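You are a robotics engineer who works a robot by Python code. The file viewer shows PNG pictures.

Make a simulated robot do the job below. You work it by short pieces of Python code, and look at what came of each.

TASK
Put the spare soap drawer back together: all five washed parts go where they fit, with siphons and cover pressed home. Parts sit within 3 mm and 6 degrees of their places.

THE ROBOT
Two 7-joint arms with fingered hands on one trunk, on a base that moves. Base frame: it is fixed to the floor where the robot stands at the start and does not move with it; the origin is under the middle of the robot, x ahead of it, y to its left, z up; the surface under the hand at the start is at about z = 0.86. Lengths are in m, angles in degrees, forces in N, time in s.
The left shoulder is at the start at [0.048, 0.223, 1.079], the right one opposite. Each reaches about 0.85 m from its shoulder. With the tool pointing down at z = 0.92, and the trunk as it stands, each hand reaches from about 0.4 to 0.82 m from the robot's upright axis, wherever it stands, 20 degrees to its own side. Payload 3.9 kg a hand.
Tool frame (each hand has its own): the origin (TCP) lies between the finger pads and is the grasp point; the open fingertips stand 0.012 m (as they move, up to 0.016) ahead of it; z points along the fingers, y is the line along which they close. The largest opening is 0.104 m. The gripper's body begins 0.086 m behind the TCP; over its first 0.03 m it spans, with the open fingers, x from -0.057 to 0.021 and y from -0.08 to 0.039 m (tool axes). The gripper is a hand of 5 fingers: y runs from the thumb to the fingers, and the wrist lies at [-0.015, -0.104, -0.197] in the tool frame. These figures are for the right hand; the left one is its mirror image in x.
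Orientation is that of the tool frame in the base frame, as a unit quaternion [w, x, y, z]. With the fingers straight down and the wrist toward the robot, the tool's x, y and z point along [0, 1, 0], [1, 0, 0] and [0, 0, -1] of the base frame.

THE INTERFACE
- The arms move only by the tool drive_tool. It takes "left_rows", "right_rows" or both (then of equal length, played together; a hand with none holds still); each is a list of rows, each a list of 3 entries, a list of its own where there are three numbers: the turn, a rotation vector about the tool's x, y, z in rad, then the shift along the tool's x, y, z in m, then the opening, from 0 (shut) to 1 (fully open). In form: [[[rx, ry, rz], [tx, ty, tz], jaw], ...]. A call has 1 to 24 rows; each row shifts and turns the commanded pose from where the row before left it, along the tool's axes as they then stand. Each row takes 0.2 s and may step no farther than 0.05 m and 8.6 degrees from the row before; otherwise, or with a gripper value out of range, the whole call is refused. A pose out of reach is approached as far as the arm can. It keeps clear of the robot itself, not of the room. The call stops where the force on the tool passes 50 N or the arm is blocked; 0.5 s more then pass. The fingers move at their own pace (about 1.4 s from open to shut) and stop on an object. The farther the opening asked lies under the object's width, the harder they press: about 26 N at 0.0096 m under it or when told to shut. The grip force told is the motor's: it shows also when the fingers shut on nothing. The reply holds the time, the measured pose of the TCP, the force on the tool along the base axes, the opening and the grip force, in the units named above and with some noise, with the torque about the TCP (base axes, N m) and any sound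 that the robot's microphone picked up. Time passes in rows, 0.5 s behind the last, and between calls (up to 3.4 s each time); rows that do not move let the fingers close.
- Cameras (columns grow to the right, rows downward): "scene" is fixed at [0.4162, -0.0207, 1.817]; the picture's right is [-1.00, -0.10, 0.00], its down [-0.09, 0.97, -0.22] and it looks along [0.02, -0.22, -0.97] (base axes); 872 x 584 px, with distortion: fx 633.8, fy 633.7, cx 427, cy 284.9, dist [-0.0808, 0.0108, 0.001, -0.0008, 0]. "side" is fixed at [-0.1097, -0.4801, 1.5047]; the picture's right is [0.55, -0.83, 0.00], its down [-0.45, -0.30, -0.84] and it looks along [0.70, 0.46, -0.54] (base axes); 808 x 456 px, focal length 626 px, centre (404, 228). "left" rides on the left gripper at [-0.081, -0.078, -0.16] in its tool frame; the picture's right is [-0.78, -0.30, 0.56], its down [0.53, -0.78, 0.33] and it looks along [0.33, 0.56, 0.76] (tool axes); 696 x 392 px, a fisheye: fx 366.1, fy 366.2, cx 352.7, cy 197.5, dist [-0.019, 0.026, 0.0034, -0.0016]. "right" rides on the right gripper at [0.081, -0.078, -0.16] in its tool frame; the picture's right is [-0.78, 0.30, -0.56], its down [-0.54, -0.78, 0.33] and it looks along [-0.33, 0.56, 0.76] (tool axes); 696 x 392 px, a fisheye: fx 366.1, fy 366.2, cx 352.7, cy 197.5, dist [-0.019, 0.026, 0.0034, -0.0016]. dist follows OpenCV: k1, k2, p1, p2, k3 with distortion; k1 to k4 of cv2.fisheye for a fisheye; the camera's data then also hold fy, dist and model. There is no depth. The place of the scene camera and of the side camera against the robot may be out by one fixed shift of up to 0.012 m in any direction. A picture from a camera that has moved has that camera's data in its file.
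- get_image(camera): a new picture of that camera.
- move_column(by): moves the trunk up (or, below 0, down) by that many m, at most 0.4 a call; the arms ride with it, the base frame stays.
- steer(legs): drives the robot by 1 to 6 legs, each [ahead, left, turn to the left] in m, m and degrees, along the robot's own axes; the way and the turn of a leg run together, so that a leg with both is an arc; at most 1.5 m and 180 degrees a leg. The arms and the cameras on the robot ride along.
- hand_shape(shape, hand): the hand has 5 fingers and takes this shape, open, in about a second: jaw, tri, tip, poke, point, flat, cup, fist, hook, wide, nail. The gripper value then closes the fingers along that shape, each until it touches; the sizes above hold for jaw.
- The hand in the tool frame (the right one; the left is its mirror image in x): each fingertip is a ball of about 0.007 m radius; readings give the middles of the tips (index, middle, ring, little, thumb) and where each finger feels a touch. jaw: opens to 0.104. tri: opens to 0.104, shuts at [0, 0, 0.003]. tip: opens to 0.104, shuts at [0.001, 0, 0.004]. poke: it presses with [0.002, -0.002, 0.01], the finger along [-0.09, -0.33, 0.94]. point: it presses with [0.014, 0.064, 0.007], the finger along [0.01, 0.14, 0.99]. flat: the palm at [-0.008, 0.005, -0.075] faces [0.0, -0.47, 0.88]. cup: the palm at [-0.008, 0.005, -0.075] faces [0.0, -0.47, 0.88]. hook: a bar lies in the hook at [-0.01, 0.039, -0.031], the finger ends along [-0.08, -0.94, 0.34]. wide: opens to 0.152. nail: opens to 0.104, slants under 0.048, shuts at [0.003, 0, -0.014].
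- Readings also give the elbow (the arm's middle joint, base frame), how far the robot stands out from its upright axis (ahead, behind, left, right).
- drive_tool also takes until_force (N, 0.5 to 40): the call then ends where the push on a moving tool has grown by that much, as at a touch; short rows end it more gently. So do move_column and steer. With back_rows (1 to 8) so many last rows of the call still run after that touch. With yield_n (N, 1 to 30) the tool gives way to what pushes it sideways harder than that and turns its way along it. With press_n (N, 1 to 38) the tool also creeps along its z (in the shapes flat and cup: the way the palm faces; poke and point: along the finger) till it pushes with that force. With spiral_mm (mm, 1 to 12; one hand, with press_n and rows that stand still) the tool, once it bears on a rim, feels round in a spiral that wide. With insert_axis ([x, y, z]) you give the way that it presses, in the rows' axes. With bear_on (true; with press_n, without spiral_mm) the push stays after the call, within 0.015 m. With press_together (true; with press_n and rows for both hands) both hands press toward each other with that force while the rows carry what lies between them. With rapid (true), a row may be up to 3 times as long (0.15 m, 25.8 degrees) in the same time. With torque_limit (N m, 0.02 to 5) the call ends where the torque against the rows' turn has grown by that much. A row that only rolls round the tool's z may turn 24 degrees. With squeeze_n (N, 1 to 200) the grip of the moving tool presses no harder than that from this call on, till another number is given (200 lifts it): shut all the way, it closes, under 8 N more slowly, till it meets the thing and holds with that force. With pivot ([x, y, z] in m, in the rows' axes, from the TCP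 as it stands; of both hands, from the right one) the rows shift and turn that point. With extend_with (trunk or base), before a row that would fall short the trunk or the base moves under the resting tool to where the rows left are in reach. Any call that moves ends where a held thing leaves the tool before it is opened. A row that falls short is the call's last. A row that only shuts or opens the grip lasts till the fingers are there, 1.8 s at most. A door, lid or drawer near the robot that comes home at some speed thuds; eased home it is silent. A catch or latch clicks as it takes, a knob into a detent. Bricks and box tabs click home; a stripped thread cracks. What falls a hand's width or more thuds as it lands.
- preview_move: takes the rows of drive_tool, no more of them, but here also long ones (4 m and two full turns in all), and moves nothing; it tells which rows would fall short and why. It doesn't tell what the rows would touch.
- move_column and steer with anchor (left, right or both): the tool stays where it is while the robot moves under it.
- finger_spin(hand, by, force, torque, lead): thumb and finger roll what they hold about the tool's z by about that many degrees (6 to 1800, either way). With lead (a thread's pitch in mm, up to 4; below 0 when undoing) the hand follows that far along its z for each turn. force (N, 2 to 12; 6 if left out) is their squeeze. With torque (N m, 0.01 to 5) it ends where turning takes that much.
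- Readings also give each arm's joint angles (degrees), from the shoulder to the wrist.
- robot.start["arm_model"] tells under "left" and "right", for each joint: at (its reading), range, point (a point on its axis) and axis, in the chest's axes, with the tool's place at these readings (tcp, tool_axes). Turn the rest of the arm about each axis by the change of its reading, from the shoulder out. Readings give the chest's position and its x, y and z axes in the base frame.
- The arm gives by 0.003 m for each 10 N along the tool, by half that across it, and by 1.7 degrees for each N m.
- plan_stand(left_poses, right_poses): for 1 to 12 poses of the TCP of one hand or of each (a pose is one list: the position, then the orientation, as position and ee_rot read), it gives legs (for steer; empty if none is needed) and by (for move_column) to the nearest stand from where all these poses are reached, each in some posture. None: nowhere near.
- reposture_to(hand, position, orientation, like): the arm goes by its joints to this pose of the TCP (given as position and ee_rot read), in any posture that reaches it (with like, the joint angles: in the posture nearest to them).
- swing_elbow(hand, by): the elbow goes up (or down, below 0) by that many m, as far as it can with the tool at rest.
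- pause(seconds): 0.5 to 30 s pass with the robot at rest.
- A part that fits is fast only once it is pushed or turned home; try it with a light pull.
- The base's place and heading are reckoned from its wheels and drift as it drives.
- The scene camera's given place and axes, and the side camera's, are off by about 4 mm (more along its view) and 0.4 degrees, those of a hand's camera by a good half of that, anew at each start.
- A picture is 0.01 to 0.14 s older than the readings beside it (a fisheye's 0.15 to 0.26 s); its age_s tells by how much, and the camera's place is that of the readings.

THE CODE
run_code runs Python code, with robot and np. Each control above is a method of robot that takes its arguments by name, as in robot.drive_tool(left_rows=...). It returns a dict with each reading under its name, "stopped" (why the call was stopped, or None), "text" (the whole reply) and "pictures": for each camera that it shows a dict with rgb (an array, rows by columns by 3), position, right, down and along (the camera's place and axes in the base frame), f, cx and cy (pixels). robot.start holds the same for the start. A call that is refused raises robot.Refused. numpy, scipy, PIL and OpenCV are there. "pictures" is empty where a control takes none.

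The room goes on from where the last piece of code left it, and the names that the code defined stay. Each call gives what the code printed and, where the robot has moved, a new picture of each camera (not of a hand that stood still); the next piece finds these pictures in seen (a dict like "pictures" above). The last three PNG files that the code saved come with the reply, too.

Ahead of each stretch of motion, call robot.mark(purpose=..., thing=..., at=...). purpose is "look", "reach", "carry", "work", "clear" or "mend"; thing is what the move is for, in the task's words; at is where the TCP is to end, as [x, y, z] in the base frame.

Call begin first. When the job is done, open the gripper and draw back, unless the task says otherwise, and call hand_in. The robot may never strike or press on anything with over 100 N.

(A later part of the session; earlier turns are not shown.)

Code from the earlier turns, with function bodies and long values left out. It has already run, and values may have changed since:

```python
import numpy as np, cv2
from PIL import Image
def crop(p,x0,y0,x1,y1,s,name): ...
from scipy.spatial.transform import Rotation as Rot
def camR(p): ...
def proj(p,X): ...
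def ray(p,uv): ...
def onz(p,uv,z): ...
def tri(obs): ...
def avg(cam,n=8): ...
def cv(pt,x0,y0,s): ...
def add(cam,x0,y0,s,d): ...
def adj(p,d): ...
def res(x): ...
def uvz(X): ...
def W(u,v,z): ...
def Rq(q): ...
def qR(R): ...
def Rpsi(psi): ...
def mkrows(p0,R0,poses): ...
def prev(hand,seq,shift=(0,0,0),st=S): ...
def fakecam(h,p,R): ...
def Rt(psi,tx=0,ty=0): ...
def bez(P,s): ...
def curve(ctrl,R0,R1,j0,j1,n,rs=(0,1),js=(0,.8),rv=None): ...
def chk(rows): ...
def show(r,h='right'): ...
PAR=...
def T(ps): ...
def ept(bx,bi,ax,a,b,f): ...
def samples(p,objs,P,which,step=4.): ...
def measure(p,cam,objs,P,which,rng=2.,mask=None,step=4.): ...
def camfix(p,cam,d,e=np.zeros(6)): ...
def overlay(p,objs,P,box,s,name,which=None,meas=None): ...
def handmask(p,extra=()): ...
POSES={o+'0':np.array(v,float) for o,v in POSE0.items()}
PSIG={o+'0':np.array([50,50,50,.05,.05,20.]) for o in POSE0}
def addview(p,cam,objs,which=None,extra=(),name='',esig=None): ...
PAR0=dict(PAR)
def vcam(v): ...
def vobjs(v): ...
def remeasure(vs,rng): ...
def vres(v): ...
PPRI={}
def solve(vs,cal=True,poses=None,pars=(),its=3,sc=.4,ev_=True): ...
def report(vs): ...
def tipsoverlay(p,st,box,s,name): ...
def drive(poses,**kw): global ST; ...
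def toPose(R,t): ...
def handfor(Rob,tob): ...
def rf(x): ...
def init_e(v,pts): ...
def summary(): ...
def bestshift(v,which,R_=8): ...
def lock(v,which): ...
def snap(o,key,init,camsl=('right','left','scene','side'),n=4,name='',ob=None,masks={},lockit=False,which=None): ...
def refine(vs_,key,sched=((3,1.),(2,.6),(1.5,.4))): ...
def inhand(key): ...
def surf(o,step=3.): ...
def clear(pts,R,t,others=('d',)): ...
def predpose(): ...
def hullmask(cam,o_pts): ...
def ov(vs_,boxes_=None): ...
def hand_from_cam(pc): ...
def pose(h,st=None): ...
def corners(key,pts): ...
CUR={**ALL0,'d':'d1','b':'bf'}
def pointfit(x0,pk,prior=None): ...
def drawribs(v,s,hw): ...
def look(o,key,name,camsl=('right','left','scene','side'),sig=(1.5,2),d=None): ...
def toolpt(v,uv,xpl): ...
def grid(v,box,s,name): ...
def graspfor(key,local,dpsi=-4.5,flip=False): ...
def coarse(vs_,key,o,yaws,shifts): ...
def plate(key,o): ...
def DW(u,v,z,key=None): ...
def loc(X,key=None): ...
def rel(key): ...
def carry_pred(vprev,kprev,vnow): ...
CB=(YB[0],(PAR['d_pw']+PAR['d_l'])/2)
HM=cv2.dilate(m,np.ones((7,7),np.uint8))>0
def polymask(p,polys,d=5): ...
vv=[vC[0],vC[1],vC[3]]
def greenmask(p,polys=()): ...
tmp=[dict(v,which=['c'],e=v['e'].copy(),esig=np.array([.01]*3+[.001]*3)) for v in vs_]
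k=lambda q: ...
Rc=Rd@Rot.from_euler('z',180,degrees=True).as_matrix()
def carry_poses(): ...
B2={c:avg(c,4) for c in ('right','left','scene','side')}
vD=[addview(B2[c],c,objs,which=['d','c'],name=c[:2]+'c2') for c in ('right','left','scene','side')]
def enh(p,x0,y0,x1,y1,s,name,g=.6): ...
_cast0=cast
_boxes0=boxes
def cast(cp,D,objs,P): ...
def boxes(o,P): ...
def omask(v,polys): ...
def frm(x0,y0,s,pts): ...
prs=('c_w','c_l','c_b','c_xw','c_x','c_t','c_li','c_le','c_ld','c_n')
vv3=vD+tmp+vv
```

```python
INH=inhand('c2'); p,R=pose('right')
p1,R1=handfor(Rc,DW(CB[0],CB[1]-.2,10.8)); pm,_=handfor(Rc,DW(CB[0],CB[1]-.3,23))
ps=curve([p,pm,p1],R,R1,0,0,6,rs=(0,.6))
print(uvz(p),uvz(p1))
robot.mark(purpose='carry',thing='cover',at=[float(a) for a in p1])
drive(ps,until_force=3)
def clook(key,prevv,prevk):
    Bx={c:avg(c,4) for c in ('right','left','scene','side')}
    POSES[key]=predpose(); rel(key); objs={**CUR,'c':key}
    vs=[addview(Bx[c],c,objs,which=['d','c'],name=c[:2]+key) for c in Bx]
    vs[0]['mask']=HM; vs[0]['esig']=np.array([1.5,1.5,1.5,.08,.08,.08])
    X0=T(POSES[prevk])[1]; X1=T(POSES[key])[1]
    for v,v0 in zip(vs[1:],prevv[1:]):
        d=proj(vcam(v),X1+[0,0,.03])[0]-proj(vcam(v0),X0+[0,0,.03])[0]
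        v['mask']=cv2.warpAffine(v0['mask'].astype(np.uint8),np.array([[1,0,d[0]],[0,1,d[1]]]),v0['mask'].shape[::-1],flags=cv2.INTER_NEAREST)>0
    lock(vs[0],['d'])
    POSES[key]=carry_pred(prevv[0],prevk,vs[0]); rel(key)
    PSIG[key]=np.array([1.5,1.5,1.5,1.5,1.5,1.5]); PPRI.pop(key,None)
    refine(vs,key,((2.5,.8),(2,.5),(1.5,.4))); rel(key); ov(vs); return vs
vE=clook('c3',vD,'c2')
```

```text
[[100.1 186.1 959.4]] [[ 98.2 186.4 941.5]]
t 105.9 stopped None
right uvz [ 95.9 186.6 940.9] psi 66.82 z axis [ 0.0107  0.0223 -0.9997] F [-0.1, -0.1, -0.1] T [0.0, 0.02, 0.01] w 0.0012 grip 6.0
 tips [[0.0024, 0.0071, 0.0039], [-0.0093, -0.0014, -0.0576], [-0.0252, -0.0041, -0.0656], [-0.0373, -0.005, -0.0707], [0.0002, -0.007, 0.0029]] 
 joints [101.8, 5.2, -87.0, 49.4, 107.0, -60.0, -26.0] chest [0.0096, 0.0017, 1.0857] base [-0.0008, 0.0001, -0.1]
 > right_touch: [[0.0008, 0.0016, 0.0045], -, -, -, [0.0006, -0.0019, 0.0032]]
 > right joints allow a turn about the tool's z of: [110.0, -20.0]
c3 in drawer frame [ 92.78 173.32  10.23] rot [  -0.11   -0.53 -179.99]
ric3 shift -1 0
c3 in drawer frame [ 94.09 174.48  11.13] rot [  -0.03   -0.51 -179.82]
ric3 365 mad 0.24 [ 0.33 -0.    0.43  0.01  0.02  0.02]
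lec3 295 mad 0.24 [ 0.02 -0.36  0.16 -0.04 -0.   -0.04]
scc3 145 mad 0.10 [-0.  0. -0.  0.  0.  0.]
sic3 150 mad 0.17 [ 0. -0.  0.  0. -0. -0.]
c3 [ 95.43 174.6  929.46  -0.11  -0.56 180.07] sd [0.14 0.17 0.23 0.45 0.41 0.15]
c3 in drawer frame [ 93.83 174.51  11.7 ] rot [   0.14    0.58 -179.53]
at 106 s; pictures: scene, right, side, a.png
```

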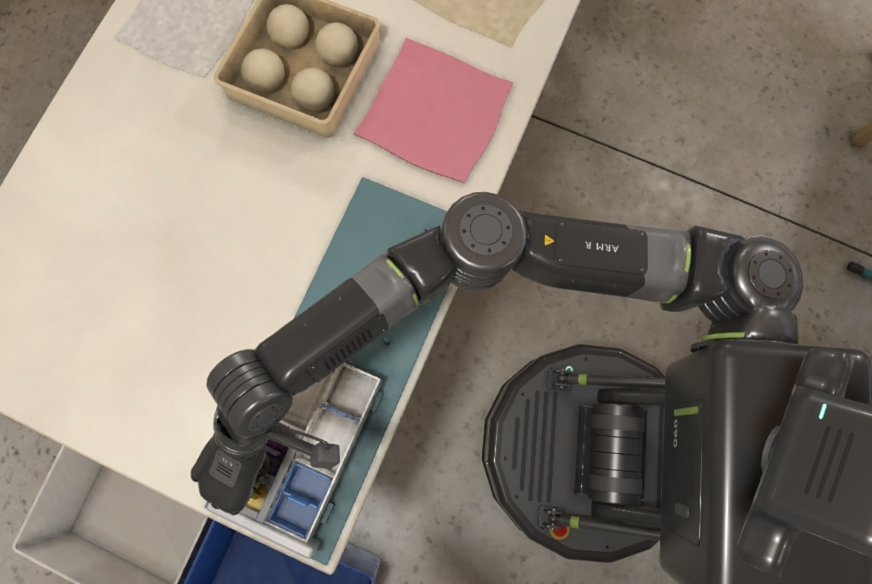

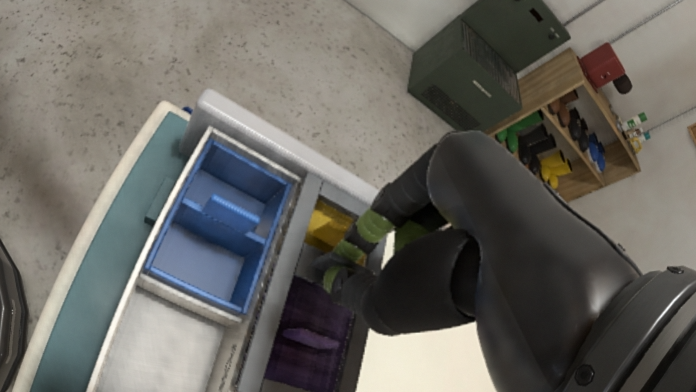

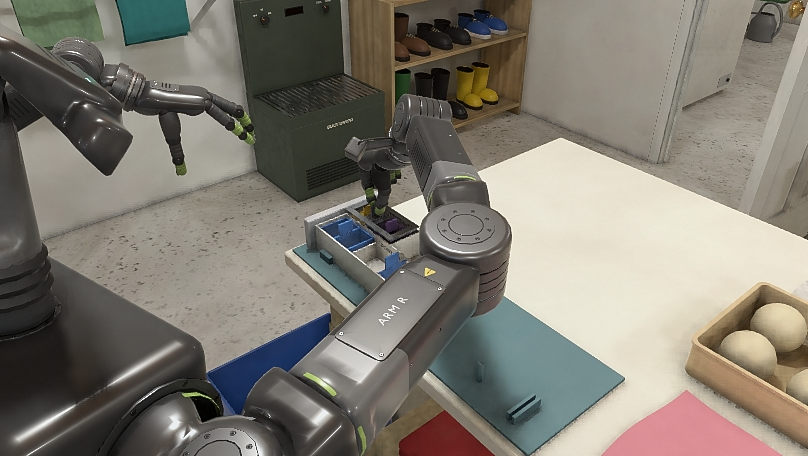

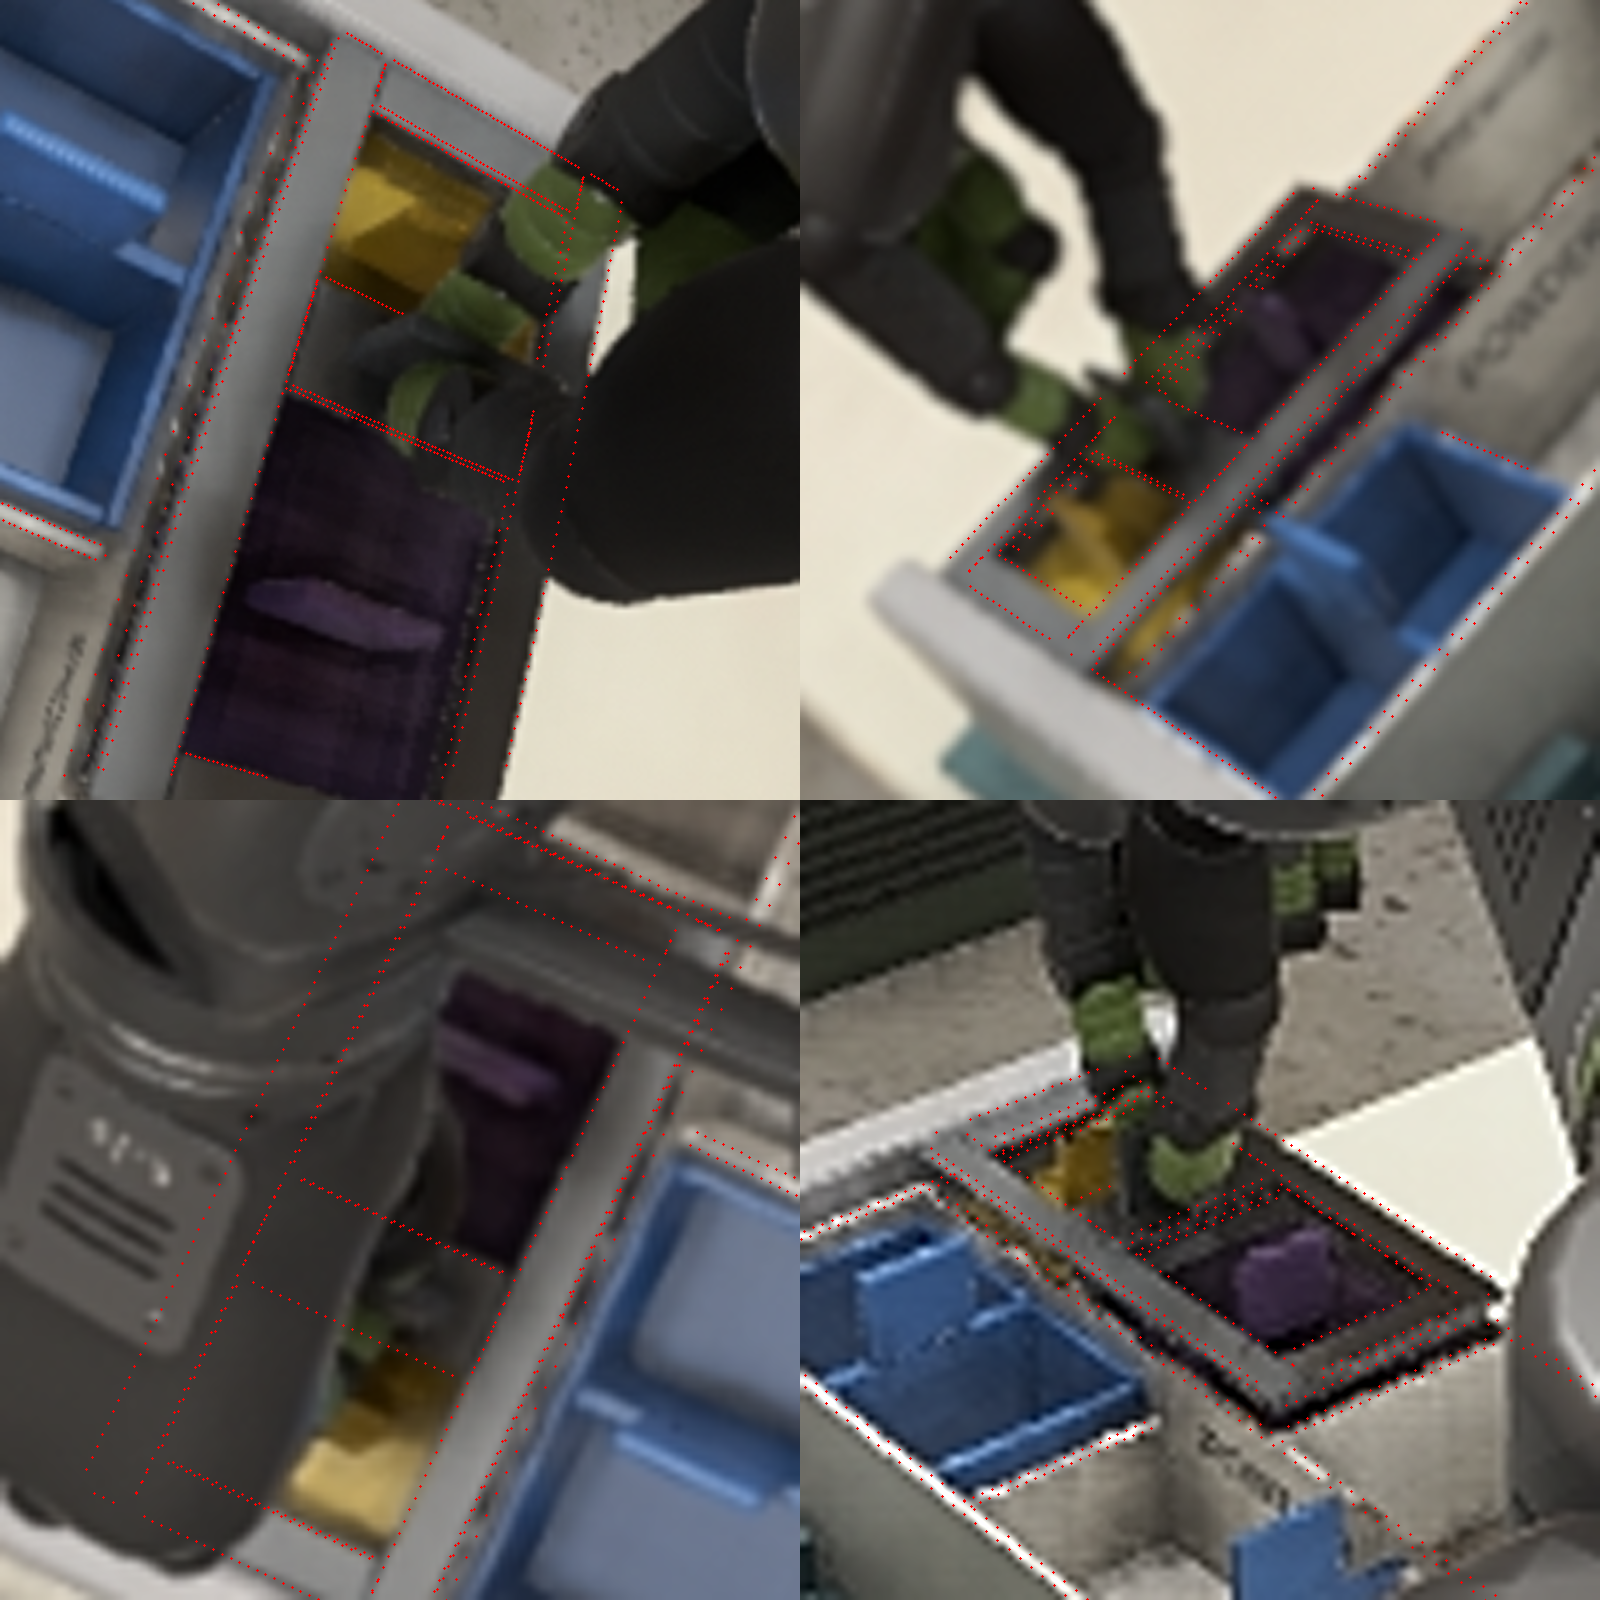

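```python
overlay(vcam(vE[0]),vobjs(vE[0]),PAR,(225,150,405,392),6,'a.png',which=['d','c'],meas={'c':vE[0]['m']['c']})
overlay(vcam(vE[3]),vobjs(vE[3]),PAR,(345,190,430,250),14,'b.png',which=['d','c'],meas={'c':vE[3]['m']['c']})
w=PAR['c_w']/2;l=PAR['c_l']/2
corners('c3',[(w,-l,0),(-w,-l,0),(w,l,0),(-w,l,0),(0,PAR['c_x'],0)])
POSES['tmp']=carry_pred(vD[0],'c2',vE[0]); rel('tmp')
```

```text
[[ 62.2 237.3  12.1]
 [124.4 237.8  12.2]
 [ 63.2 111.3  11.2]
 [125.5 111.8  11.3]
 [ 93.7 186.6  11.8]]
tmp in drawer frame [ 93.86 174.51  11.22] rot [  -0.06   -0.5  -179.81]
at 106 s; pictures: a.png, b.png
```

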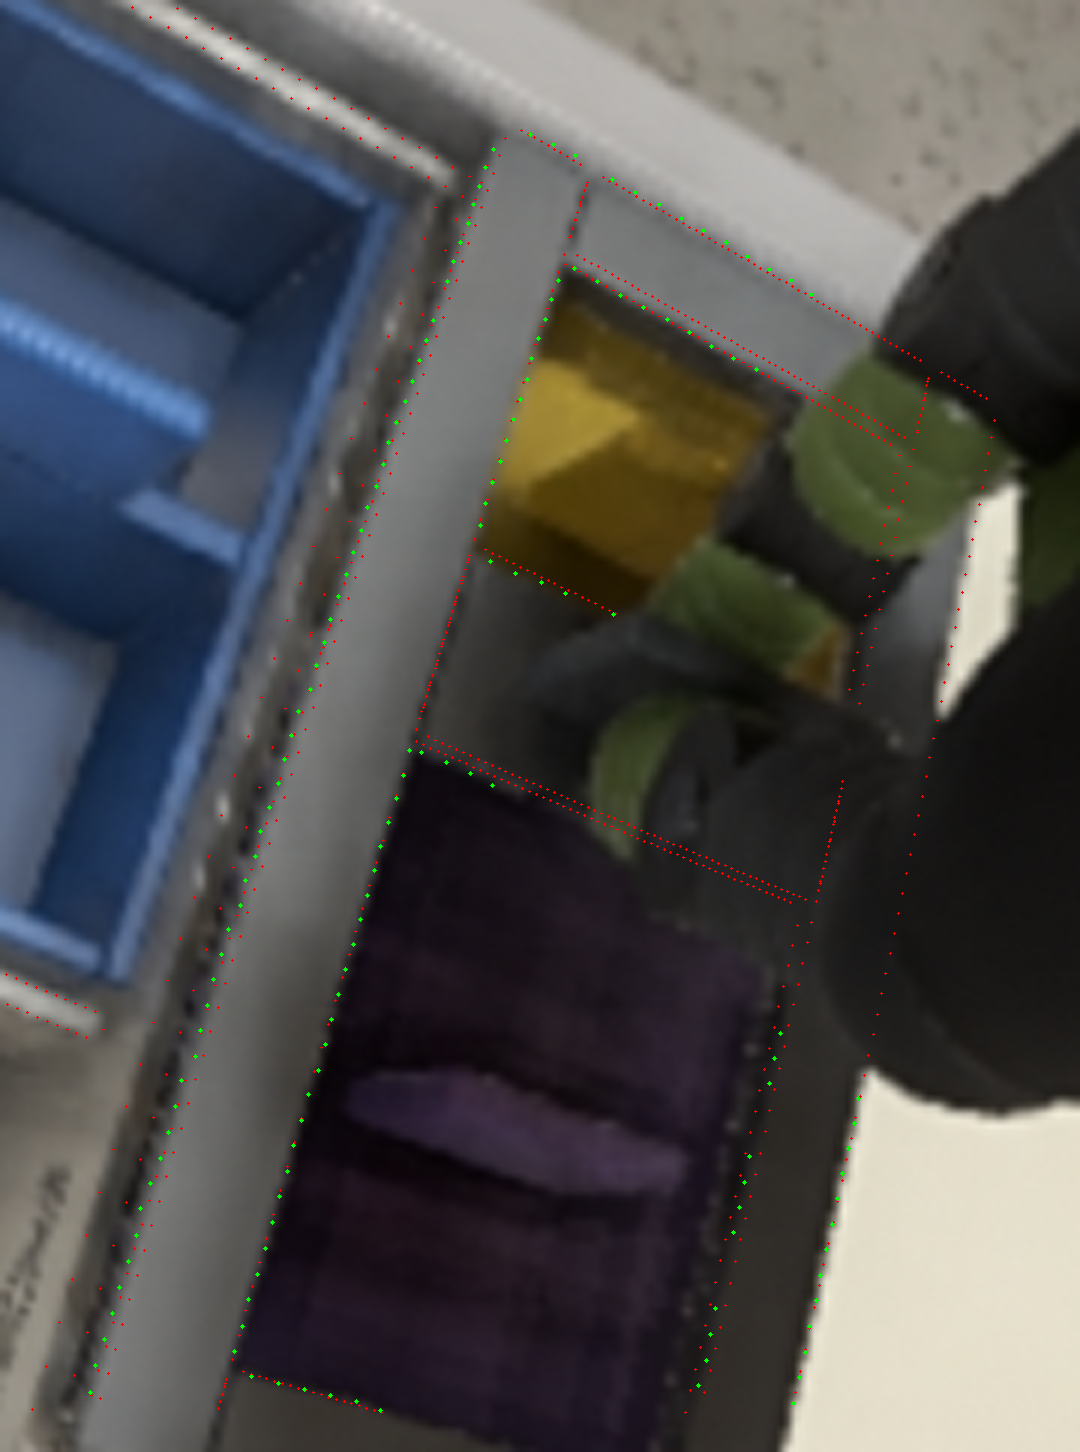

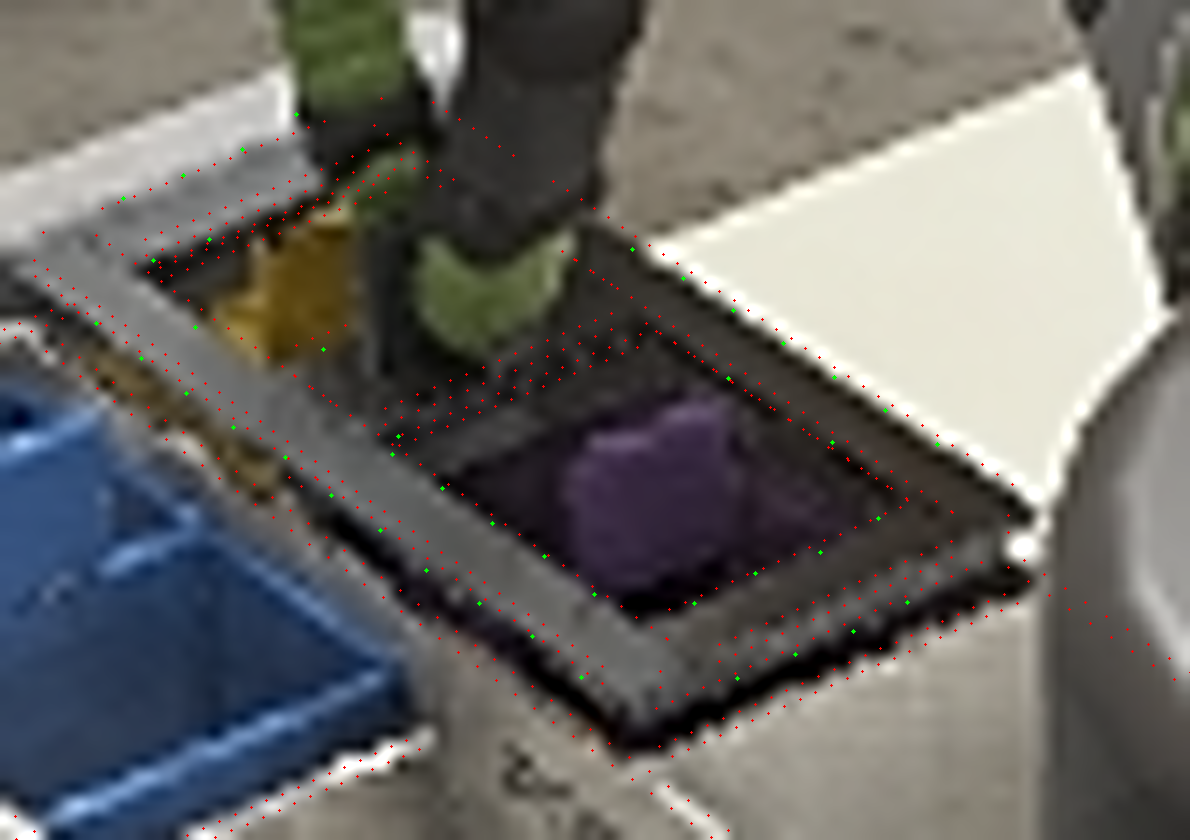

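```python
POSES['c3m']=toPose(Rot.from_matrix([T(POSES['c3'])[0],T(POSES['tmp'])[0]]).mean().as_matrix(),(T(POSES['c3'])[1]+T(POSES['tmp'])[1])/2); rel('c3m')
INH=inhand('c3m'); p,R=pose('right')
ps=[]
for z in (10,8.5,7,5.5,4,2.5,1,-.5,-2,-3.5,-5):
    q,Q=handfor(Rc,DW(CB[0],CB[1]+.2,z)); ps.append((q,Q,0))
robot.mark(purpose='work',thing='cover',at=[float(a) for a in handfor(Rc,DW(CB[0],CB[1],2.5))[0]])
drive(ps,until_force=8)
vF=clook('c4',vE,'c3')
```

```text
c3m in drawer frame [ 93.85 174.51  11.46] rot [   0.04    0.04 -179.67]
t 108.4 stopped stopped in row 10 (right hand): the force on the tool changed by as much as was asked; the commanded pose now lies on the row's line, as far along as the tool got
right uvz [ 96.9 185.3 932. ] psi 66.35 z axis [ 0.0084  0.0207 -0.9998] F [-0.9, -0.5, 2.0] T [-0.01, 0.02, -0.02] w 0.0018 grip 6.0
 tips [[0.0024, 0.0071, 0.0039], [-0.0093, -0.0014, -0.0576], [-0.0252, -0.0041, -0.0656], [-0.0373, -0.005, -0.0707], [0.001, -0.0072, 0.0031]] 
 joints [101.0, 5.2, -86.9, 49.5, 106.1, -59.5, -25.5] chest [0.0093, 0.0015, 1.0856] base [-0.0008, 0.0001, -0.1]
 > right_touch: [[0.0001, 0.0018, 0.0036], -, -, -, [0.001, -0.002, 0.0026]]
 > right joints allow a turn about the tool's z of: [110.0, -20.0]
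 > heard: snap
 > stopped in row 10 (right hand): the force on the tool changed by as much as was asked; the commanded pose now lies on the row's line, as far along as the tool got
c4 in drawer frame [ 95.8  173.64   3.98] rot [ -0.13  -0.09 179.79]
ric4 shift 1 1
c4 in drawer frame [ 94.83 173.83   3.68] rot [ -0.26  -0.61 179.92]
ric4 328 mad 0.24 [-0.73  0.47  0.46 -0.    0.01 -0.01]
lec4 300 mad 0.28 [ 0.03 -0.28  0.08 -0.02 -0.01 -0.03]
scc4 150 mad 0.10 [ 0. -0.  0. -0. -0. -0.]
sic4 148 mad 0.17 [ 0. -0.  0.  0. -0. -0.]
c4 [ 96.3  173.66 921.75   0.2   -0.54 179.4 ] sd [0.15 0.15 0.23 0.44 0.36 0.16]
c4 in drawer frame [ 94.71 173.58   4.  ] rot [  0.17  -0.56 179.8 ]
at 108 s; pictures: scene, right, side, a.png
```

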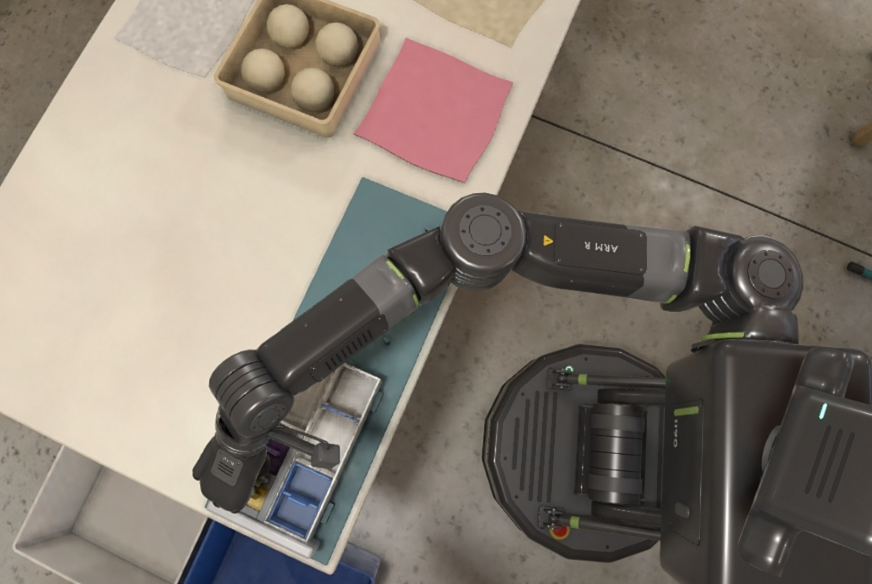

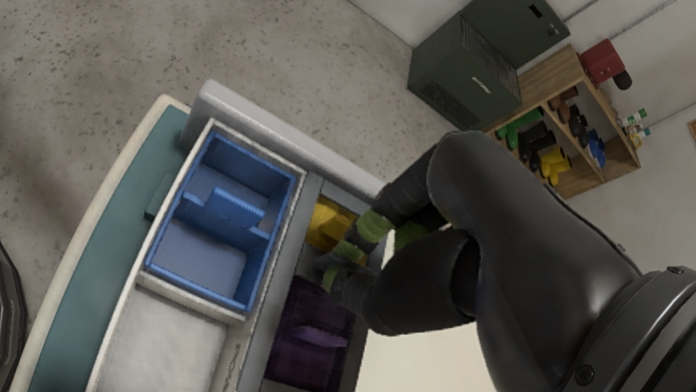

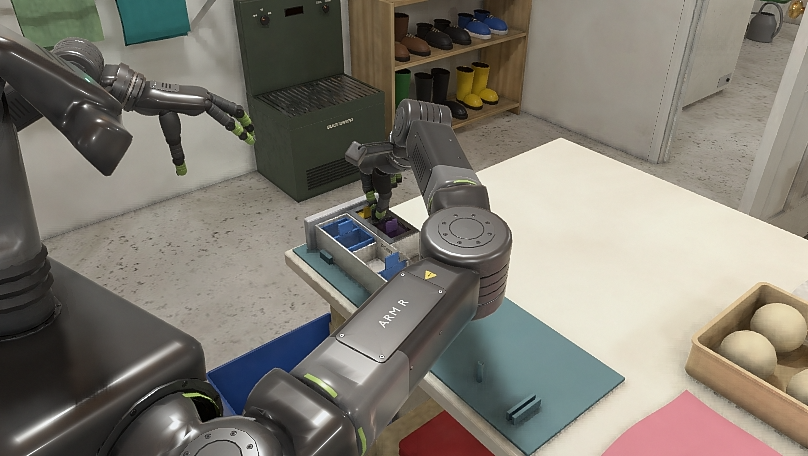

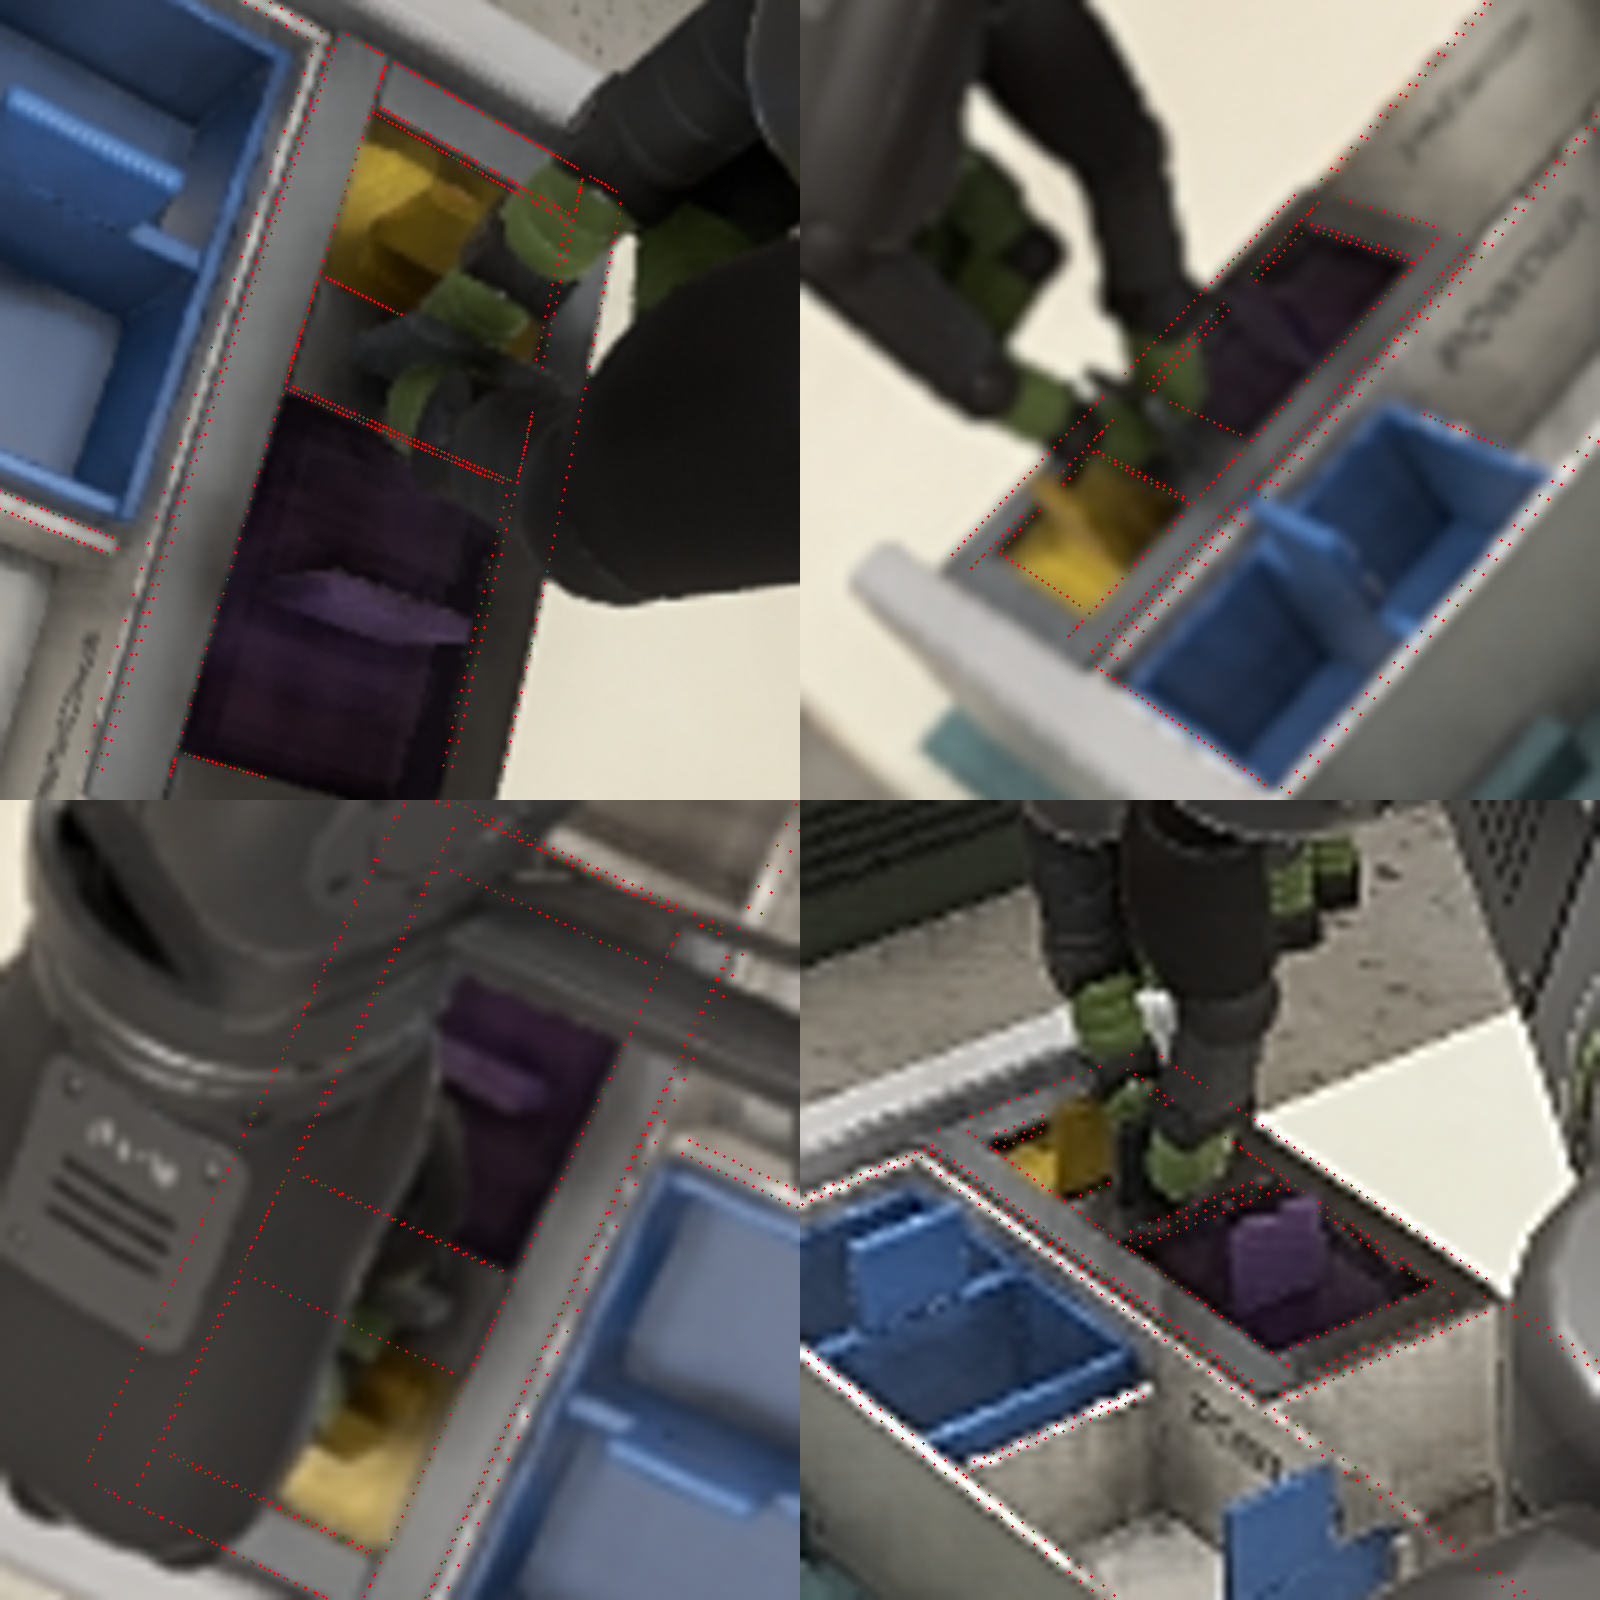

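```python
enh(vF[3]['p'],345,195,430,255,14,'b.png',.8)
p,R=pose('right'); P_home=p.copy()
robot.mark(purpose='work',thing='cover',at=[float(a) for a in p+[0,0,.0045]])
drive([(p+[0,0,.0015*k],R,0) for k in (1,2,3,3,3)],until_force=6.5)
vG=clook('c5',vF,'c4')
enh(vG[3]['p'],345,195,430,255,14,'c.png',.8)
```

```text
t 109.6 stopped None
right uvz [ 96.4 185.4 935.3] psi 66.24 z axis [ 0.01    0.0183 -0.9998] F [-0.5, 0.5, -4.0] T [-0.01, 0.01, -0.02] w 0.0014 grip 6.4
 tips [[0.0024, 0.0071, 0.0039], [-0.0093, -0.0014, -0.0576], [-0.0252, -0.0041, -0.0656], [-0.0373, -0.005, -0.0707], [0.001, -0.0072, 0.0031]] 
 joints [101.2, 5.4, -86.8, 49.9, 106.0, -59.7, -25.2] chest [0.0101, 0.0018, 1.0856] base [-0.0008, 0.0001, -0.1]
 > left_mean force: [-0.43, 0.12, -0.01]
 > right_mean force: [-0.69, 0.46, -3.64]
 > right_touch: [[0.0008, 0.0024, 0.0042], -, -, -, [0.0012, -0.0012, 0.0032]]
 > right joints allow a turn about the tool's z of: [110.0, -20.0]
c5 in drawer frame [ 94.15 174.35   4.23] rot [  0.21  -0.06 179.82]
ric5 shift 0 -1
c5 in drawer frame [ 94.17 173.63   3.6 ] rot [  0.51  -0.54 179.83]
ric5 323 mad 0.27 [ 0.23 -0.95  1.25 -0.02 -0.01  0.01]
lec5 267 mad 0.30 [ 0.16 -0.36  0.12 -0.02 -0.   -0.03]
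scc5 155 mad 0.16 [ 0. -0.  0. -0. -0. -0.]
sic5 139 mad 0.19 [ 0. -0.  0. -0. -0. -0.]
c5 [ 96.26 173.6  921.78   0.32  -0.53 179.26] sd [0.16 0.16 0.24 0.44 0.38 0.17]
c5 in drawer frame [ 94.66 173.52   4.02] rot [  0.3   -0.55 179.66]
at 110 s; pictures: scene, side, b.png, a.png, c.png
```

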